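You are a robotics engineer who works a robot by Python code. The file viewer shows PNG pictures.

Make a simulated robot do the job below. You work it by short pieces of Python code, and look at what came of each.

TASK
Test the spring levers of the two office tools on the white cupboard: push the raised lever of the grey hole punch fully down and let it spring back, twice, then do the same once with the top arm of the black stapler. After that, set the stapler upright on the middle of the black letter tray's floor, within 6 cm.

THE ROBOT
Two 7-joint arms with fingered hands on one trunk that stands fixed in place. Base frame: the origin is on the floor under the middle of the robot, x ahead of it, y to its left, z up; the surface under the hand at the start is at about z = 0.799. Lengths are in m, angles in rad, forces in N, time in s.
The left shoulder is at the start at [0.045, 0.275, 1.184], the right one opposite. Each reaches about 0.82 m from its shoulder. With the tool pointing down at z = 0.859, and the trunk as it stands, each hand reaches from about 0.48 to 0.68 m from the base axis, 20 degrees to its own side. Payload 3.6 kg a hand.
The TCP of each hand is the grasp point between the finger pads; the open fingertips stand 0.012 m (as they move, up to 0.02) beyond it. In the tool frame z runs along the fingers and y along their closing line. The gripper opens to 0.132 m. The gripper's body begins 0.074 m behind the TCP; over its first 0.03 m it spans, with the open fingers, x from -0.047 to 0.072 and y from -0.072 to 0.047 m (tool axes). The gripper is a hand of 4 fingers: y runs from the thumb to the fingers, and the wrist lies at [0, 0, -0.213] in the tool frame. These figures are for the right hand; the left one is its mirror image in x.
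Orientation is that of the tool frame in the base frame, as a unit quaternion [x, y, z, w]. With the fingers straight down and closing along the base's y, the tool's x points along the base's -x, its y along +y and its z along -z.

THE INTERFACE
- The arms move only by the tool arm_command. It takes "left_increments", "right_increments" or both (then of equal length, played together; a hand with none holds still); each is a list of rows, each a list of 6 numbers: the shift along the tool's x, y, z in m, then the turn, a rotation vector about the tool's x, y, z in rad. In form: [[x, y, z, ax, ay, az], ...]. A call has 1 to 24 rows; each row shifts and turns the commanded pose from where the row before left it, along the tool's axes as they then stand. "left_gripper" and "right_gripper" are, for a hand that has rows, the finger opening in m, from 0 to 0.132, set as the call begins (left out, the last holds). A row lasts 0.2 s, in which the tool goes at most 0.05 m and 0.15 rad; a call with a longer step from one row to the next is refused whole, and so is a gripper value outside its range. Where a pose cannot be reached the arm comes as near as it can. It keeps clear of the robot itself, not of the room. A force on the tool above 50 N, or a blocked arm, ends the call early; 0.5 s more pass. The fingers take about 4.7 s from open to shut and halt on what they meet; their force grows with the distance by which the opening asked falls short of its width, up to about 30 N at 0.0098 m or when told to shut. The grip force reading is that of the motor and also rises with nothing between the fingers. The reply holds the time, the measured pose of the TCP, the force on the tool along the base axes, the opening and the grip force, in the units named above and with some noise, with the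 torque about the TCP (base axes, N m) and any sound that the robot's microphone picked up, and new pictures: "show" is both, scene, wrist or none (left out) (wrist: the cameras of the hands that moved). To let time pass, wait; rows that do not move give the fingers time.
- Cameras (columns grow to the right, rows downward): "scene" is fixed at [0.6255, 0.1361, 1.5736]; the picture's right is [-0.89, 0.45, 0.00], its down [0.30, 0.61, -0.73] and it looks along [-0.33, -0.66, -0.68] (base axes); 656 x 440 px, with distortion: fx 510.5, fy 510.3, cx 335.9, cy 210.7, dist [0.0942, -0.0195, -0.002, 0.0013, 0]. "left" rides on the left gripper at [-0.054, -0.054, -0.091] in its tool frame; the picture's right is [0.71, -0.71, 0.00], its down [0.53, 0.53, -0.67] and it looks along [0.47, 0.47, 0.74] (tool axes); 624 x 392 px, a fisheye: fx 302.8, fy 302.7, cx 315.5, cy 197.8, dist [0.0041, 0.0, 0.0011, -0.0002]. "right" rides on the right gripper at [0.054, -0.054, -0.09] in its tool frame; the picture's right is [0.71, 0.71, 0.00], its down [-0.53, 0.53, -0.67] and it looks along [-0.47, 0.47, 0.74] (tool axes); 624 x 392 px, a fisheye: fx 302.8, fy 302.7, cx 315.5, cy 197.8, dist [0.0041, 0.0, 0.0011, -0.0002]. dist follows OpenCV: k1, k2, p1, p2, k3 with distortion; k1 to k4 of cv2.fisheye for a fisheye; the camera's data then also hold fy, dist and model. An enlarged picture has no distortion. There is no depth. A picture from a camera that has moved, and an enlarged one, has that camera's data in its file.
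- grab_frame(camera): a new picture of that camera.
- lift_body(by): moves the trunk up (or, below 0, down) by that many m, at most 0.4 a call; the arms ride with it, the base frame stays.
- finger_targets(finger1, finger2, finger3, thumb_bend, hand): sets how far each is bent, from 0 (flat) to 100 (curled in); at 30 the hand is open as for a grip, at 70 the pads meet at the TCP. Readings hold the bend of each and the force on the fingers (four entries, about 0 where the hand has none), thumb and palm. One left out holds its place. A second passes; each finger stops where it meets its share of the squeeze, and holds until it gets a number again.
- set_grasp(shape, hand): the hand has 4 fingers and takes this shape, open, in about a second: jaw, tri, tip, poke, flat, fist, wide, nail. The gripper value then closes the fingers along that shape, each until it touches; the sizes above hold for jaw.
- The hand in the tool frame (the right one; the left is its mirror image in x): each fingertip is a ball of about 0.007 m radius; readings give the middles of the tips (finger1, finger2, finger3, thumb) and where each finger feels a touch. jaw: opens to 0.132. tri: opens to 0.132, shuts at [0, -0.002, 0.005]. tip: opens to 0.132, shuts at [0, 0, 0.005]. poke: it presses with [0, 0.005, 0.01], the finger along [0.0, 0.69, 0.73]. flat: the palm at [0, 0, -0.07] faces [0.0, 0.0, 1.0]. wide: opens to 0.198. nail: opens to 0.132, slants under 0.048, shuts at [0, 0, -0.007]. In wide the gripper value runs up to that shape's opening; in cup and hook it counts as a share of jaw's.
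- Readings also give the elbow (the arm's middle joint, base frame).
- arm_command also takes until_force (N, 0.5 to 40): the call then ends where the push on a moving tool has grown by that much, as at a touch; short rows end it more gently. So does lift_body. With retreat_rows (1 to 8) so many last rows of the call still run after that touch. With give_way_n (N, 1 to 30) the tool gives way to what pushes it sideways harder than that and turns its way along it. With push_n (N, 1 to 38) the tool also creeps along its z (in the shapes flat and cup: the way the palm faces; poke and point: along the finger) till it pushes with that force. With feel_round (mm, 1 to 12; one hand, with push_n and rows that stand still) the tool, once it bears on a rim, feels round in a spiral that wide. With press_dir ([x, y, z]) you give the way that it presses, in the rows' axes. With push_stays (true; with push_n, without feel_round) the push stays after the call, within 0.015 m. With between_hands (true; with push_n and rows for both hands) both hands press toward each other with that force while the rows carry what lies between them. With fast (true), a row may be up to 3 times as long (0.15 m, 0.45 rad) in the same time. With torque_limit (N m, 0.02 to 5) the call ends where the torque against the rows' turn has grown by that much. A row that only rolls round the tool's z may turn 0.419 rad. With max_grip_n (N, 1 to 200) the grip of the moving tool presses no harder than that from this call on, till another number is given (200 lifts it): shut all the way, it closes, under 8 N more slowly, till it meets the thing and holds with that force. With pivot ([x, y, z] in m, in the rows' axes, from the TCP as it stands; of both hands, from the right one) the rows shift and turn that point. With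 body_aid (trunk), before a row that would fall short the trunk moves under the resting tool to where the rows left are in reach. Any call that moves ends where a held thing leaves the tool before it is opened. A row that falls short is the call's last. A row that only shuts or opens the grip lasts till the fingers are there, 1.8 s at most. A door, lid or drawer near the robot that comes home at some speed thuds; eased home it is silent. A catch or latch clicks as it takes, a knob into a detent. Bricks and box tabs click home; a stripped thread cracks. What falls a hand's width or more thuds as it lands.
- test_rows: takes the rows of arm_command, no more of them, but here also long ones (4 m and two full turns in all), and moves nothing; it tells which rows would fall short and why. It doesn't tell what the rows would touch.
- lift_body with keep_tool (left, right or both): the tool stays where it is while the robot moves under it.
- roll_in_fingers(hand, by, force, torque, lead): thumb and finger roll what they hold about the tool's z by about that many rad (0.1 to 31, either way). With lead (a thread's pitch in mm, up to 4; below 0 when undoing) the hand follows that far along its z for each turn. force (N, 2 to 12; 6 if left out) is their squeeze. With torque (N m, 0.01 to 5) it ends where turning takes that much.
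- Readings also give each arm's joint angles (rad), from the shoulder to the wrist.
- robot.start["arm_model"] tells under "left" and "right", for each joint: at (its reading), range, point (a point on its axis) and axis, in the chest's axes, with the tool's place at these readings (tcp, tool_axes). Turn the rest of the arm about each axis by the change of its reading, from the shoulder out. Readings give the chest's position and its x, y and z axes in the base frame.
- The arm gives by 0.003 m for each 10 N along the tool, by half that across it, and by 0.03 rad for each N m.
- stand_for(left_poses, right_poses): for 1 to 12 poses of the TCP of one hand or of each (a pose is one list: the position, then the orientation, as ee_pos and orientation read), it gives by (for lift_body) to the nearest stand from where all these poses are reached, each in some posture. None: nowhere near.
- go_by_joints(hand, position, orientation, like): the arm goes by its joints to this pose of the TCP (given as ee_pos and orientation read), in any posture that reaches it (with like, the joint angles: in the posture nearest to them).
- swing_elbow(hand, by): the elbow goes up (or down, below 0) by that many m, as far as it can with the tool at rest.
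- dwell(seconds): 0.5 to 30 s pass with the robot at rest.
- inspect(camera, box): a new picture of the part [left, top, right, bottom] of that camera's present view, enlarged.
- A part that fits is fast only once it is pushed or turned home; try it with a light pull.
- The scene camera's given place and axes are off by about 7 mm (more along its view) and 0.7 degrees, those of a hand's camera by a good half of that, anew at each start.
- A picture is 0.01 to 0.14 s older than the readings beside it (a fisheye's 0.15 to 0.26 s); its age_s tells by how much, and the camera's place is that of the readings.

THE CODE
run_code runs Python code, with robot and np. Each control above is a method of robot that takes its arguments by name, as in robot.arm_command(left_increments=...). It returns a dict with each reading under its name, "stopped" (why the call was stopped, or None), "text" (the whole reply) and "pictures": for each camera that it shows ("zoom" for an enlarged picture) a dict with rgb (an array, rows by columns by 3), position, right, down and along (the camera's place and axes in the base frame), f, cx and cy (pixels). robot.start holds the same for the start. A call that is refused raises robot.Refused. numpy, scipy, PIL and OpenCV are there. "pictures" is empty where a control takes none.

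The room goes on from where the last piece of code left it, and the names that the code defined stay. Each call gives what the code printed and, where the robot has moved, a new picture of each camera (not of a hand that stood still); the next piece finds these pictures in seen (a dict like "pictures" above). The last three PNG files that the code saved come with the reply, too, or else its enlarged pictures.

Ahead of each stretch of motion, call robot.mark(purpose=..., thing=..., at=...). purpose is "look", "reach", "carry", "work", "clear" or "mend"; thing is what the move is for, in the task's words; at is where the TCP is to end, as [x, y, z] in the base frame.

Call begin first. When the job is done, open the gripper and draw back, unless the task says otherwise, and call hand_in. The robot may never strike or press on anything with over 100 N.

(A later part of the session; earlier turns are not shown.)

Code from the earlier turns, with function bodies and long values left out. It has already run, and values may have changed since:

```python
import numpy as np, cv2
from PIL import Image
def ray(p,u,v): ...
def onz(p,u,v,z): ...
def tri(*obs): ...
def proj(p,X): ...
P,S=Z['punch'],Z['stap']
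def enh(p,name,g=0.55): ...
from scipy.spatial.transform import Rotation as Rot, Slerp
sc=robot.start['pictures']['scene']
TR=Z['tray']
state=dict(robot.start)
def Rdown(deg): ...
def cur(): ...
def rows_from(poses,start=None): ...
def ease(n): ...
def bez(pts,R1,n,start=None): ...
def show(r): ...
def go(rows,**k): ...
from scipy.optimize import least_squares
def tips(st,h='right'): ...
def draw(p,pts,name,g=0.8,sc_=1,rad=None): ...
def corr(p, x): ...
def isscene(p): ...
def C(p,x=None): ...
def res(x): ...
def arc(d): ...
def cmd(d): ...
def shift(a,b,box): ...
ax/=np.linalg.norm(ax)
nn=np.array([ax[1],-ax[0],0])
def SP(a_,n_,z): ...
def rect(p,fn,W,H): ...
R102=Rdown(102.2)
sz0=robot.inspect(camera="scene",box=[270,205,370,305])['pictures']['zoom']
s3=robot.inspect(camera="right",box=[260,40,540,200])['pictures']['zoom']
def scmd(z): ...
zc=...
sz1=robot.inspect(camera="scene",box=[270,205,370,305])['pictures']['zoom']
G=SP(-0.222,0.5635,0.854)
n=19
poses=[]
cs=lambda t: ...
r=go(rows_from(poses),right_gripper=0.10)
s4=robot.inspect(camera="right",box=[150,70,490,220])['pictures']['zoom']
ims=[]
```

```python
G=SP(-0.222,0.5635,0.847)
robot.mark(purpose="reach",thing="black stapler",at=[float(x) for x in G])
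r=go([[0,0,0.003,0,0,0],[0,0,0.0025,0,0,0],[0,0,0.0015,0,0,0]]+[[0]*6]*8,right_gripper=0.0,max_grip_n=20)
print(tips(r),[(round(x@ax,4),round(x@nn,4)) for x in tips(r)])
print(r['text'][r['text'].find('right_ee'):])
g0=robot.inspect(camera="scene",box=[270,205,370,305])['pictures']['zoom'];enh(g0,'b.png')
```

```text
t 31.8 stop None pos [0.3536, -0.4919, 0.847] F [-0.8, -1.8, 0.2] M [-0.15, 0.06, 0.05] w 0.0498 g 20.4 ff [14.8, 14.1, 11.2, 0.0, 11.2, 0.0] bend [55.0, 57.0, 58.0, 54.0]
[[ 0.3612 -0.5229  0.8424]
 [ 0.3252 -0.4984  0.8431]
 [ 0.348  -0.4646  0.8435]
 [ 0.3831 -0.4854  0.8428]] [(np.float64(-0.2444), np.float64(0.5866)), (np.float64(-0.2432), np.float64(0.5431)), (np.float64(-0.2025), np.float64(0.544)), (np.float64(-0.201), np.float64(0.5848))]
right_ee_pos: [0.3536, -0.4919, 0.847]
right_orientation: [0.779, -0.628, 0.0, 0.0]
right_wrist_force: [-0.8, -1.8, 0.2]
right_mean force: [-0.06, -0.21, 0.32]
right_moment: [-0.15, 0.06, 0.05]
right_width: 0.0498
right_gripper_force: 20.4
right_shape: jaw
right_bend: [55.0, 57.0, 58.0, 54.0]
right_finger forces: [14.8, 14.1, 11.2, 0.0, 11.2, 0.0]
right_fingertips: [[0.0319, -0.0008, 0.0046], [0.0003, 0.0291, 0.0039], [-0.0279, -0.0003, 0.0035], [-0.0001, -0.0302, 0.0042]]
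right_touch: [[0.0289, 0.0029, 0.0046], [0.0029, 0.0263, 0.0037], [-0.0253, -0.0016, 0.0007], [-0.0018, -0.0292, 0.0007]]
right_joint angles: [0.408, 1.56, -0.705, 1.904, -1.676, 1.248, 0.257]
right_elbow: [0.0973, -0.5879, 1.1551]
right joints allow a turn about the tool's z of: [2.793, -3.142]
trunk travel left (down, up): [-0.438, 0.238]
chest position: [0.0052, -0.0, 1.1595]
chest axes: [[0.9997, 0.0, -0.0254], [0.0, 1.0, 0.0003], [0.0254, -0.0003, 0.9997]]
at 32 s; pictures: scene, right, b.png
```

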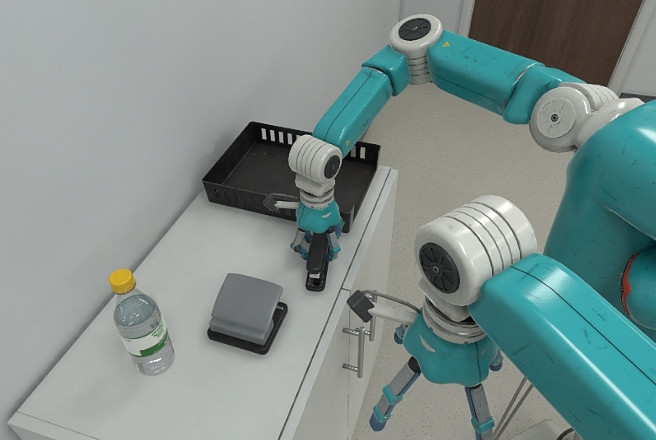

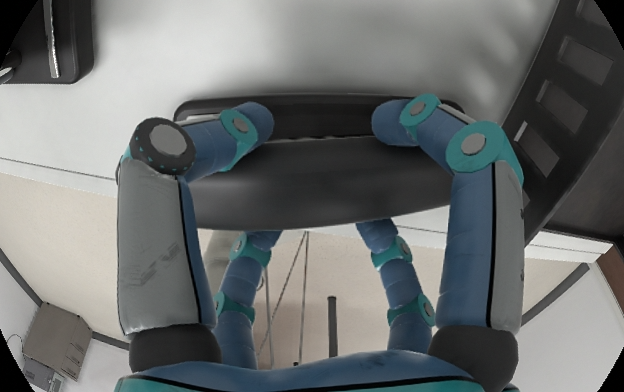

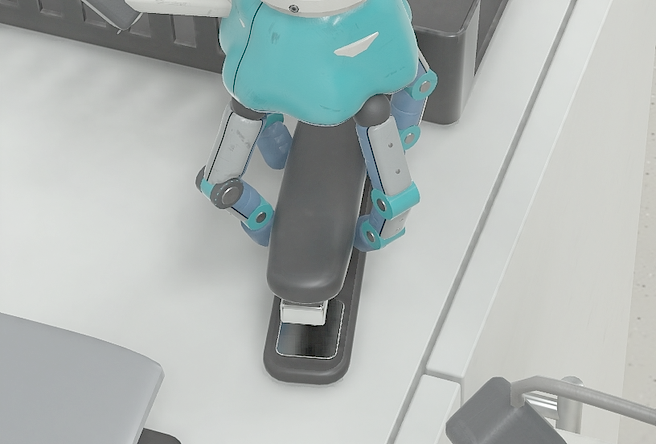

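```python
Wg=seen['right']
TC=np.mean([[0.5045,-0.7739],[0.3287,-0.9508],[0.2648,-0.5346],[0.089,-0.7132]],0)
place=np.r_[TC,0.85]-0.004*ax;print(TC,place)
robot.mark(purpose="carry",thing="black stapler",at=[float(x) for x in place])
r=go([[0,0,-d,0,0,0] for d in (0.004,0.008,0.013,0.017,0.018,0.015)])
print(r['right_fingertips'])
g1=robot.inspect(camera="scene",box=[270,190,370,290])['pictures']['zoom'];enh(g1,'b.png')
```

```text
[ 0.2967 -0.7431] [ 0.2946 -0.7465  0.85  ]
t 33.5 stop None pos [0.3548, -0.4918, 0.9232] F [0.6, -0.6, -2.8] M [-0.01, 0.03, 0.02] w 0.0454 g 20.4 ff [23.6, 22.9, 11.7, 0.1, 9.2, 0.0] bend [56.0, 57.0, 63.0, 57.0]
[[0.0312, -0.0002, 0.0043], [0.0003, 0.0291, 0.0039], [-0.02, 0.0002, 0.0011], [0.0002, -0.021, 0.0015]]
at 33 s; pictures: scene, right, b.png
```

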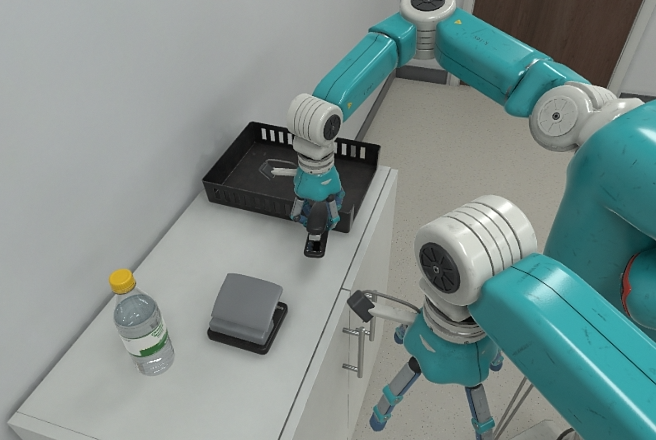

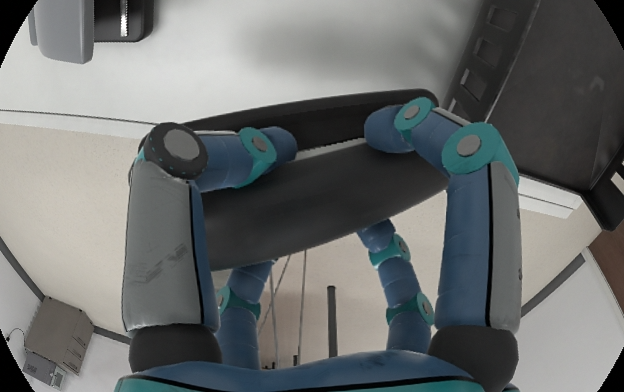

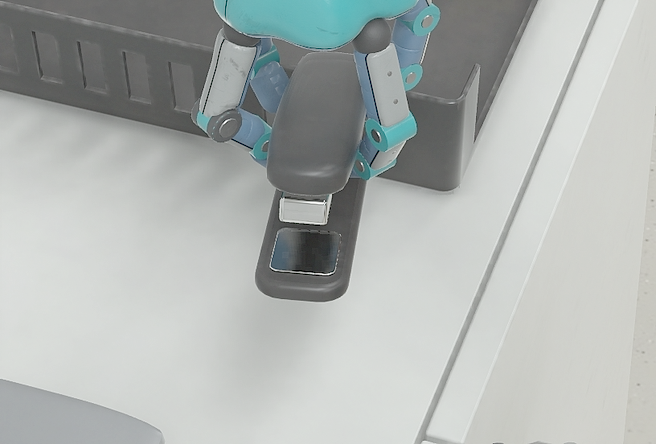

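```python
s5=robot.inspect(camera="right",box=[120,70,470,280])['pictures']['zoom']
def side(p,a0,n_,z0):
    im=rect(C(p),lambda U,V:(a0-0.1+U/5000)*ax+n_*nn+(z0+0.04-V/5000)*np.array([0,0,1]),1000,600)
    for k in range(0,1000,100): cv2.line(im,(k,0),(k,600),(255,255,0),1);cv2.putText(im,'%.2f'%(-0.1+k/5000),(k+2,12),0,0.4,(255,0,0))
    for k in range(0,600,50): cv2.line(im,(0,k),(1000,k),(0,255,255),1);cv2.putText(im,'%.2f'%(0.04-k/5000),(2,k-2),0,0.4,(255,0,0))
    return im
p0,_=cur()
Image.fromarray(side(s5,p0@ax,p0@nn+0.018,p0[2])).save('a.png')
enh(s5,'b.png')
```

```text
at 33 s; pictures: a.png, b.png
```

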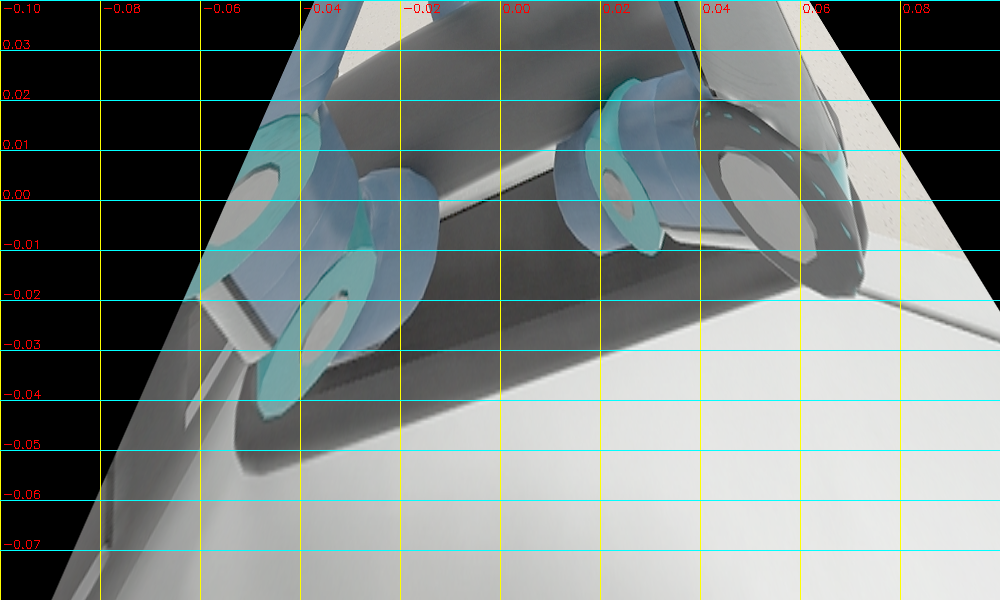

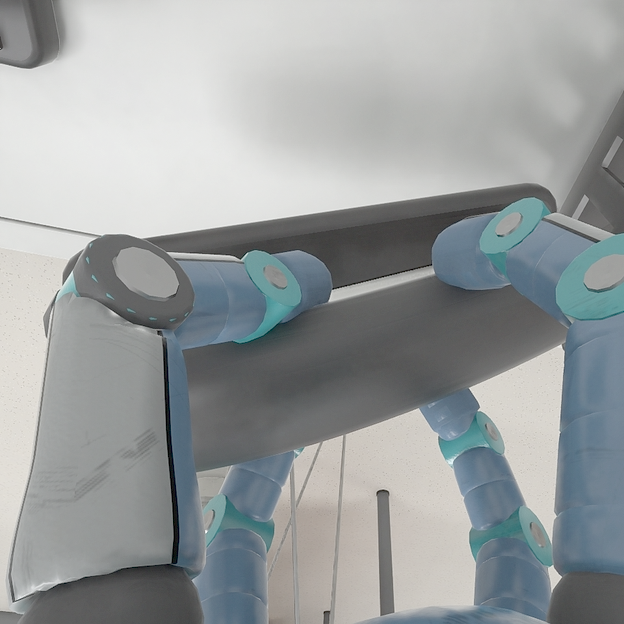

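```python
c_s=SP(-0.219,0.5635,0.800)
MP=[onz(C(S),*q,0.814) for q in [(278,355),(334,358),(342,305)]]+[onz(C(S),*q,0.838) for q in [(281,322),(324,325)]]+[onz(C(S),341,88,0.848)]
OB=[(271,269),(331,274),(339,235),(279,221),(325,224),(330,54)]
def tf(x,X): return Rot.from_rotvec(x[3:]).apply(np.array(X)-c_s)+c_s+x[:3]
def fitres(x):
    out=[]
    for X,o,s in zip(MP,OB,[2,2,2,2,2,5]): out+=list((proj(C(g1),tf(x,X))-o)/s)
    A,B=tf(x,SP(-0.28,0.5815,0.801)),tf(x,SP(-0.16,0.5815,0.801))
    for q in [(150,239),(330,211),(510,183)]:
        o,d=ray(C(s5),*q);m=np.cross(B-A,d);out.append((A-o)@m/np.linalg.norm(m)/0.0007)
    piv=SP(-0.2438,0.5648,0.8428);out+=list((tf(x,piv)-tips(state)[:2].mean(0))/0.003)
    return np.array(out)
fs=least_squares(fitres,np.r_[0,0,0.08,0,0,0],x_scale=0.01);x=fs.x
print(fs.cost,x[:3],'roll,pitch,yaw',np.degrees([x[3:]@ax,x[3:]@nn,x[5]]))
p0,R0=cur()
Rl=Rot.from_rotvec(-nn*(x[3:]@nn));Rp=Rl*R0
off=Rl.apply(tf(x,c_s)-p0);print('base centre from TCP when level',off)
place=np.r_[TC,0.803]-off;print(place)
pre=place+[0,0,0.022]
poses=bez([p0+[0,-0.02,0.07],np.r_[place[:2],1.02],pre],Rp,16)
corn=[R0.inv().apply(tf(x,SP(a_,n_,0.80))-p0) for a_ in np.linspace(-0.291,-0.147,13) for n_ in (0.5455,0.5815)]
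wn=np.array([0.707,0.707,0]);w0=np.array([0.2648,-0.5346,0])@wn
for q,Q in poses:
    X=q+Q.apply(corn);m=np.abs(X@wn-w0)<0.02
    print(q,round(X[m,2].min()-0.867,3) if m.any() else None)
rows=rows_from(poses);print(robot.test_rows(right_increments=rows_from(poses+[(place,Rp)]))['text'])
```

```text
2.166000336049041 [0.0075 0.0123 0.086 ] roll,pitch,yaw [-1.1001 15.7025  1.8462]
base centre from TCP when level [ 0.0023  0.0061 -0.0404]
[ 0.2944 -0.7492  0.8434]
[ 0.3548 -0.4924  0.9252] None
[ 0.3545 -0.495   0.931 ] None
[ 0.3536 -0.5012  0.9399] None
[ 0.3513 -0.5131  0.9507] 0.029
[ 0.3472 -0.5323  0.9619] 0.041
[ 0.3411 -0.5591  0.9716] 0.053
[ 0.3333 -0.5919  0.9777] 0.066
[ 0.3246 -0.628   0.9785] 0.071
[ 0.3159 -0.6635  0.9729] 0.069
[ 0.3081 -0.6947  0.9608] 0.059
[ 0.302  -0.719   0.9431] None
[ 0.2979 -0.7353  0.9221] None
[ 0.2956 -0.7444  0.9007] None
[ 0.2947 -0.7482  0.8823] None
[ 0.2944 -0.7491  0.8698] None
[ 0.2944 -0.7492  0.8654] None
every row is in reach
right fingertips at the last pose, as now bent (base frame): [[0.3, -0.779, 0.845], [0.265, -0.755, 0.844], [0.289, -0.73, 0.837], [0.314, -0.744, 0.837]]
at 33 s; pictures: scene
```

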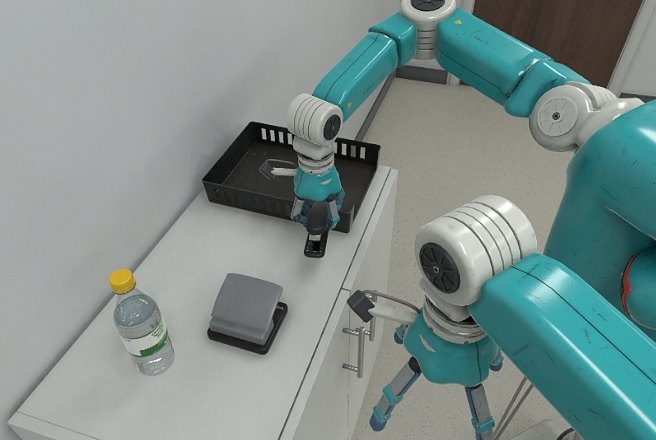

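```python
robot.mark(purpose="carry",thing="black stapler",at=[float(v) for v in place])
r=go(rows+[[0]*6])
print(r['right_fingertips'])
g2=robot.inspect(camera="scene",box=[230,115,370,225])['pictures']['zoom'];enh(g2,'b.png')
s6=robot.inspect(camera="right",box=[120,70,470,280])['pictures']['zoom'];enh(s6,'c.png')
p0,_=cur()
Image.fromarray(side(s6,p0@ax,p0@nn+0.018,p0[2])).save('a.png')
```

```text
t 37.4 stop None pos [0.2931, -0.748, 0.8641] F [0.0, -1.1, -1.3] M [0.04, -0.03, 0.0] w 0.0451 g 19.8 ff [27.5, 27.3, 6.6, 0.1, 5.3, 0.1] bend [56.0, 57.0, 63.0, 57.0]
[[0.0297, 0.0003, 0.0045], [0.0003, 0.0291, 0.0039], [-0.02, 0.0002, 0.0011], [0.0002, -0.023, 0.0035]]
at 37 s; pictures: scene, right, b.png, c.png, a.png
```

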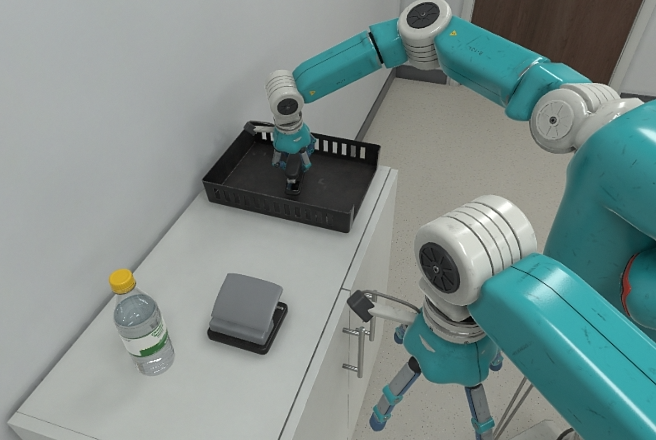

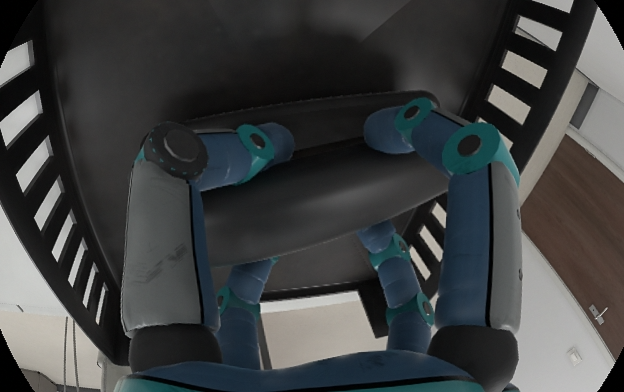

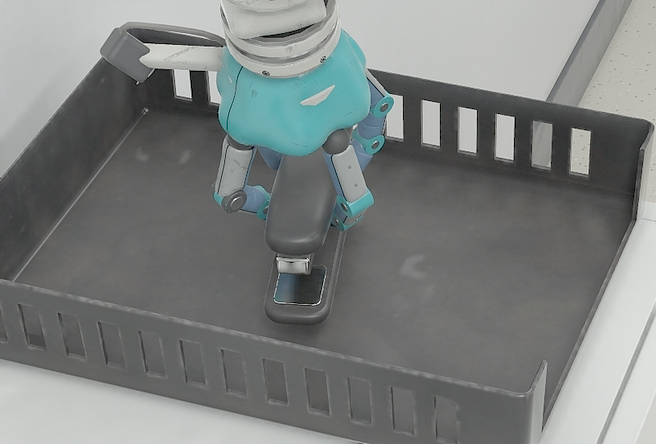

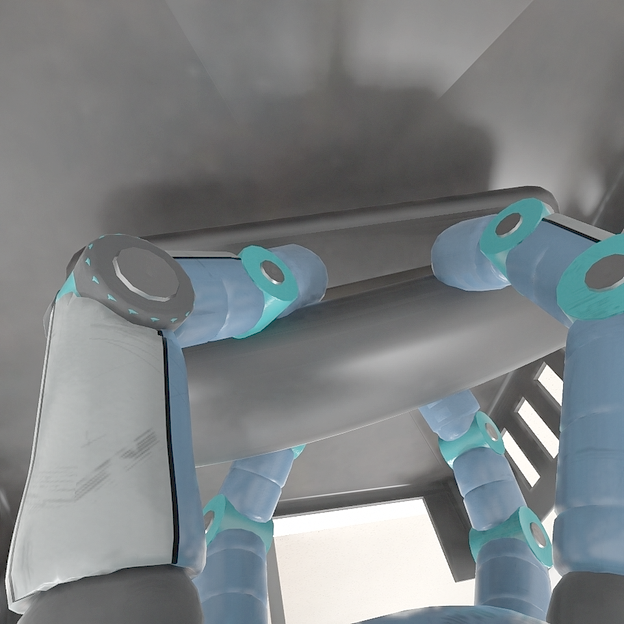

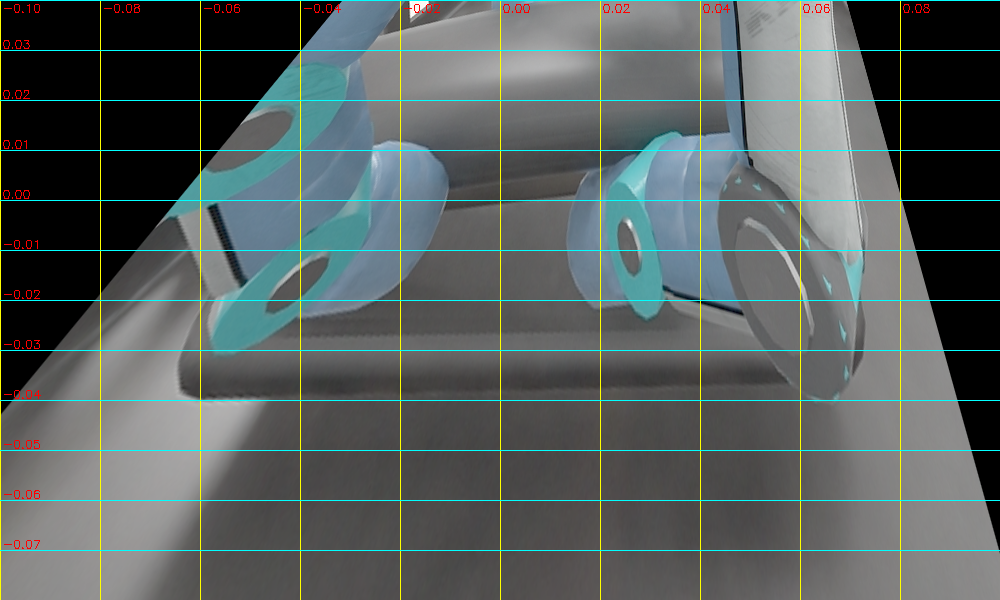

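```python
p0,R0=cur()
r=go(rows_from([(np.r_[p0[:2],z],R0) for z in (0.860,0.856,0.852,0.849,0.846,0.844,0.842,0.840,0.838)]+[(np.r_[p0[:2],0.838],R0)]*2),until_force=3.5)
print(r['right_fingertips'],r.get('right_mean force'))
g3=robot.inspect(camera="scene",box=[250,135,340,210])['pictures']['zoom'];enh(g3,'b.png')
s7=robot.inspect(camera="right",box=[120,70,470,280])['pictures']['zoom']
p0,_=cur()
Image.fromarray(side(s7,p0@ax,p0@nn+0.018,p0[2])).save('a.png')
```

```text
t 39.7 stop stopped in row 9 (right hand): the force on the tool changed by as much as was asked; the commanded pose now lies on the row's line, as far along as the tool got pos [0.2945, -0.7477, 0.8436] F [0.1, -0.4, -0.4] M [0.1, -0.04, -0.02] w 0.0456 g 20.4 ff [28.1, 27.2, 6.6, 0.1, 5.2, 0.0] bend [56.0, 57.0, 64.0, 57.0]
[[0.0307, 0.0002, 0.0033], [0.0003, 0.0291, 0.0039], [-0.02, 0.0002, 0.0011], [0.0001, -0.0231, 0.0021]] None
at 40 s; pictures: scene, right, b.png, a.png
```

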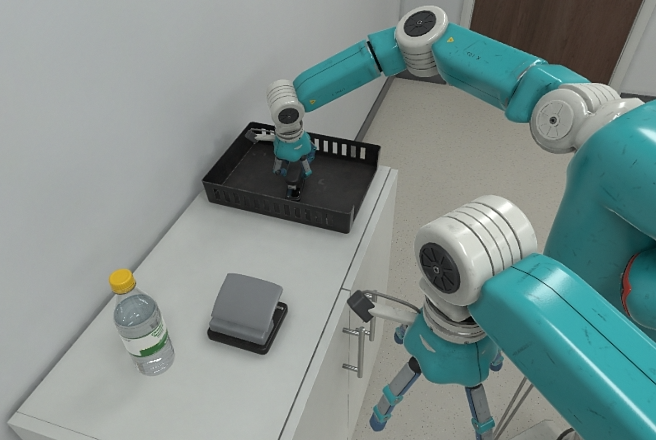

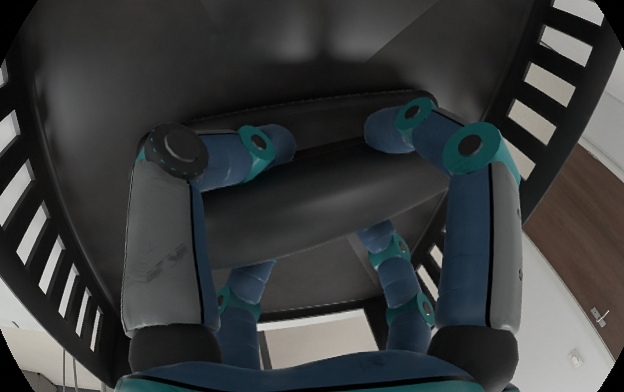

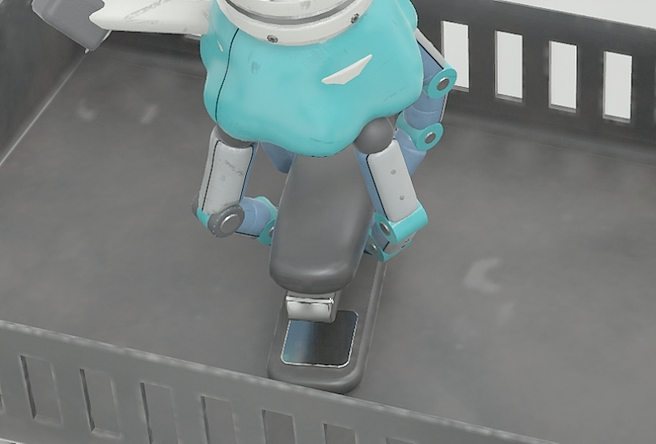

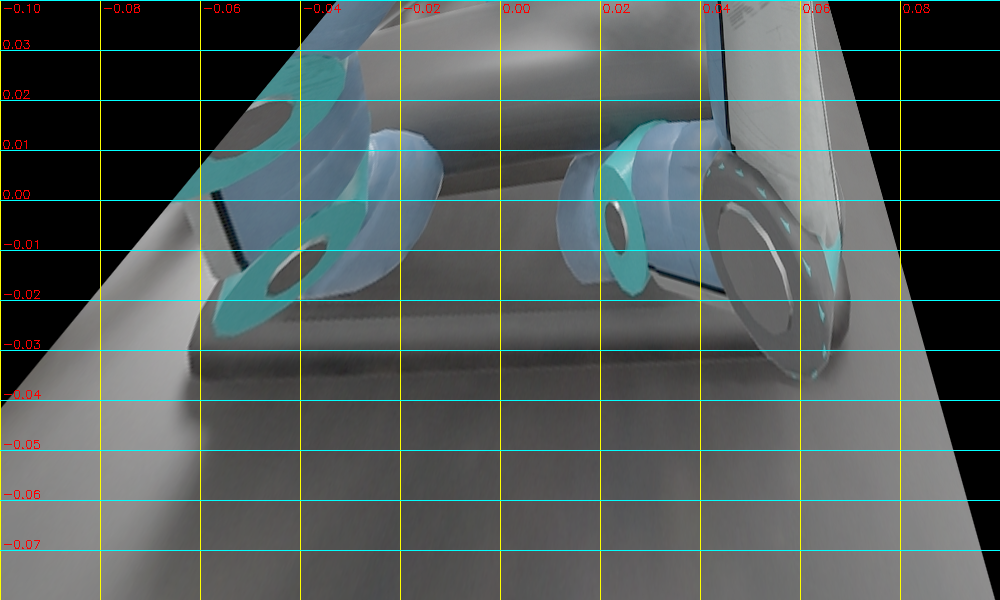

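```python
p0,R0=cur()
R1=Rot.from_rotvec(-nn*np.radians(1.3))*R0
r=go(rows_from([(p0+0.0008*ax-[0,0,0.002],R1)]))
robot.mark(purpose="clear",thing="black stapler",at=[0.31,-0.70,1.0])
r=go([[0]*6]*9,right_gripper=0.095)
print(tips(r),[(round(x@ax,4),round(x@nn,4)) for x in tips(r)])
g4=robot.inspect(camera="scene",box=[250,135,340,210])['pictures']['zoom'];enh(g4,'b.png')
print(r['text'][-250:])
```

```text
t 40.4 stop None pos [0.2948, -0.7474, 0.8424] F [-1.6, 0.3, 1.8] M [0.08, 0.05, -0.01] w 0.0451 g 19.6 ff [28.0, 27.7, 7.1, 0.1, 5.2, 0.0] bend [56.0, 57.0, 64.0, 57.0]
t 43.5 stop None pos [0.2937, -0.7481, 0.8412] F [-0.2, -0.6, 0.9] M [-0.06, 0.0, 0.01] w 0.0932 g 0.0 ff [0.0, 0.1, 0.0, 0.0, 0.1, 0.0] bend [41.0, 41.0, 42.0, 42.0]
[[ 0.3057 -0.8013  0.8482]
 [ 0.2406 -0.759   0.8478]
 [ 0.2811 -0.6984  0.8246]
 [ 0.3457 -0.7393  0.8249]] [(np.float64(-0.5086), np.float64(0.6906)), (np.float64(-0.5081), np.float64(0.613)), (np.float64(-0.4353), np.float64(0.6143)), (np.float64(-0.4348), np.float64(0.6907))]
.5915, 1.1662]
right joints allow a turn about the tool's z of: [3.316, -2.618]
trunk travel left (down, up): [-0.438, 0.238]
chest position: [0.0051, 0.0002, 1.1595]
chest axes: [[0.9997, 0.0, -0.0253], [0.0, 1.0, 0.0001], [0.0253, -0.0001, 0.9997]]
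at 44 s; pictures: scene, right, b.png
```

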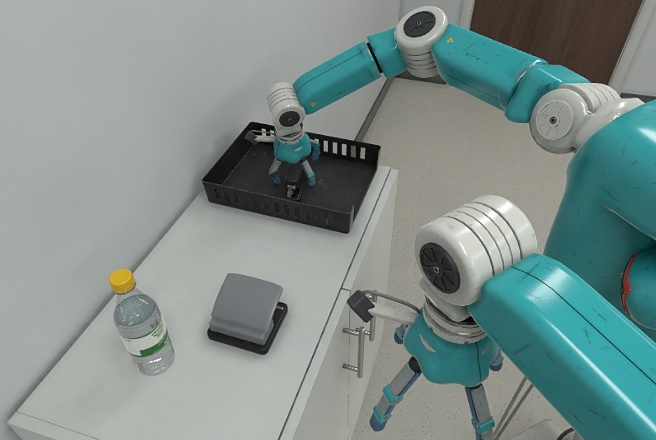

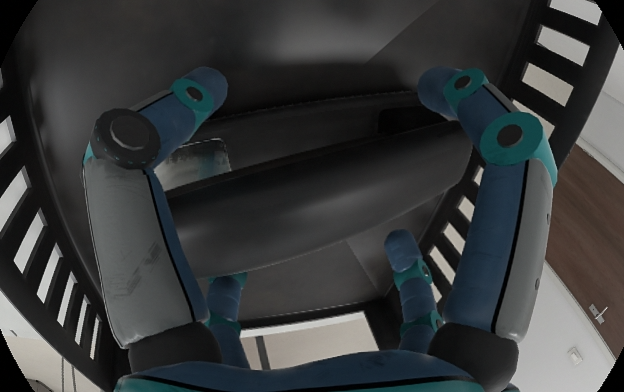

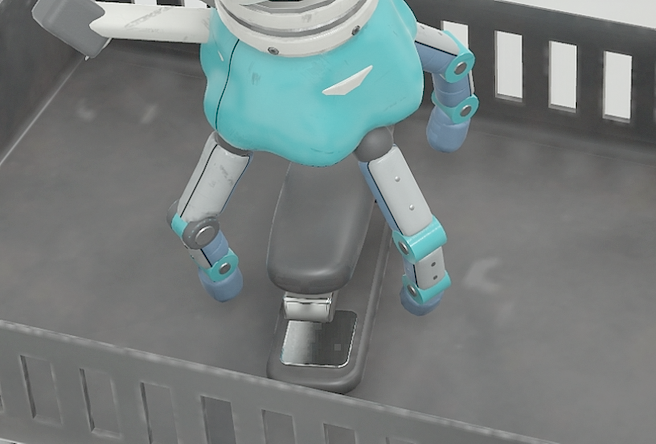

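```python
p0,R0=cur();end=np.array([0.31,-0.70,1.0])
robot.mark(purpose="clear",thing="black stapler",at=[float(v) for v in end])
r=go(rows_from(bez([p0+[0,0,0.09],end],R102,9)))
f1=robot.inspect(camera="scene",box=[190,105,400,245])['pictures']['zoom']
f2=robot.inspect(camera="scene",box=[190,250,310,370])['pictures']['zoom']
f3=robot.inspect(camera="scene",box=[250,135,340,210])['pictures']['zoom']
fs_=robot.grab_frame(camera="scene")['pictures']['scene']
print('tray px',shift(TR,f1,(30,225,130,320)),shift(TR,f1,(460,320,520,410)),'punch px',shift(P,f2,(425,125,470,170)),shift(P,f2,(350,350,410,400)),'bottle px',shift(sc,fs_,(105,265,178,378)),'stapler px',shift(g4,f3,(270,285,365,385)))
front=onz(C(f3),313,367,0.817);ctr=front-0.063*ax
print('stapler centre',ctr,'off tray middle',np.linalg.norm(ctr[:2]-TC))
draw(C(f1),[np.r_[TC,0.803]],'a.png',0.55);enh(f3,'b.png')
```

```text
t 45.7 stop None pos [0.3092, -0.7006, 1.0002] F [0.1, -0.4, -0.2] M [0.02, 0.0, 0.03] w 0.0932 g 0.1 ff [0.0, 0.1, 0.0, 0.0, 0.0, 0.1] bend [41.0, 41.0, 42.0, 42.0]
tray px [-0.25  1.  ] [0.  1.5] punch px [-0.25  0.  ] [-0.25  0.25] bottle px [0. 0.] stapler px [0. 0.]
stapler centre [ 0.296  -0.7401  0.817 ] off tray middle 0.0031521533535459646
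at 46 s; pictures: scene, right, a.png, b.png
```

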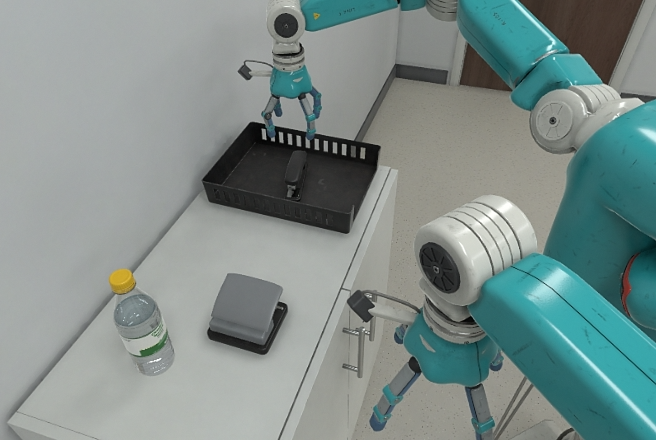

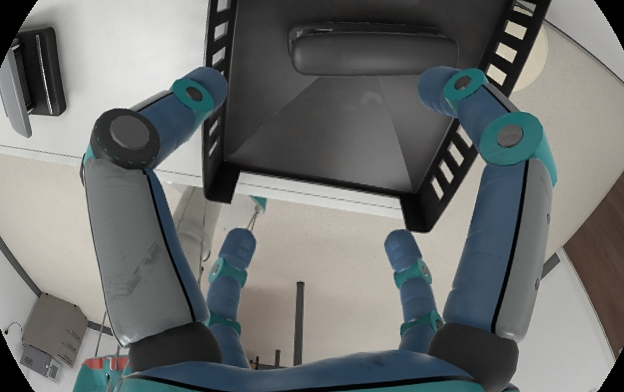

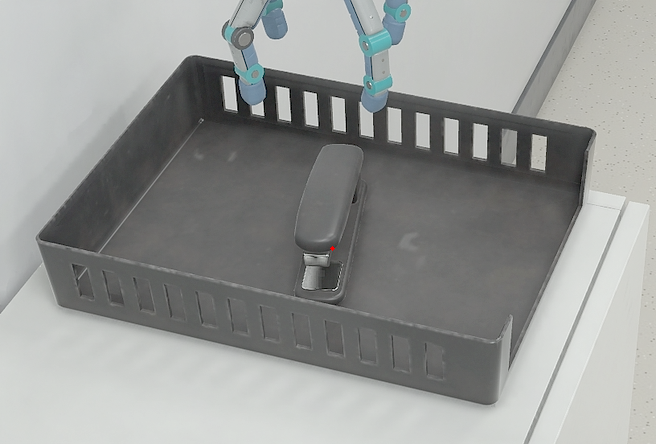

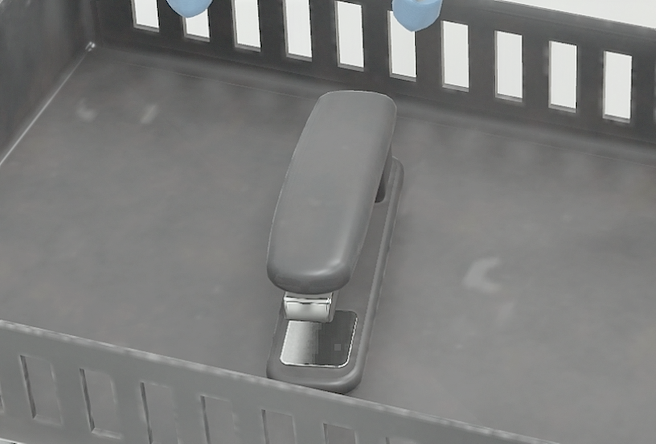

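Request:
hand_in()

```text
Handed in.
```

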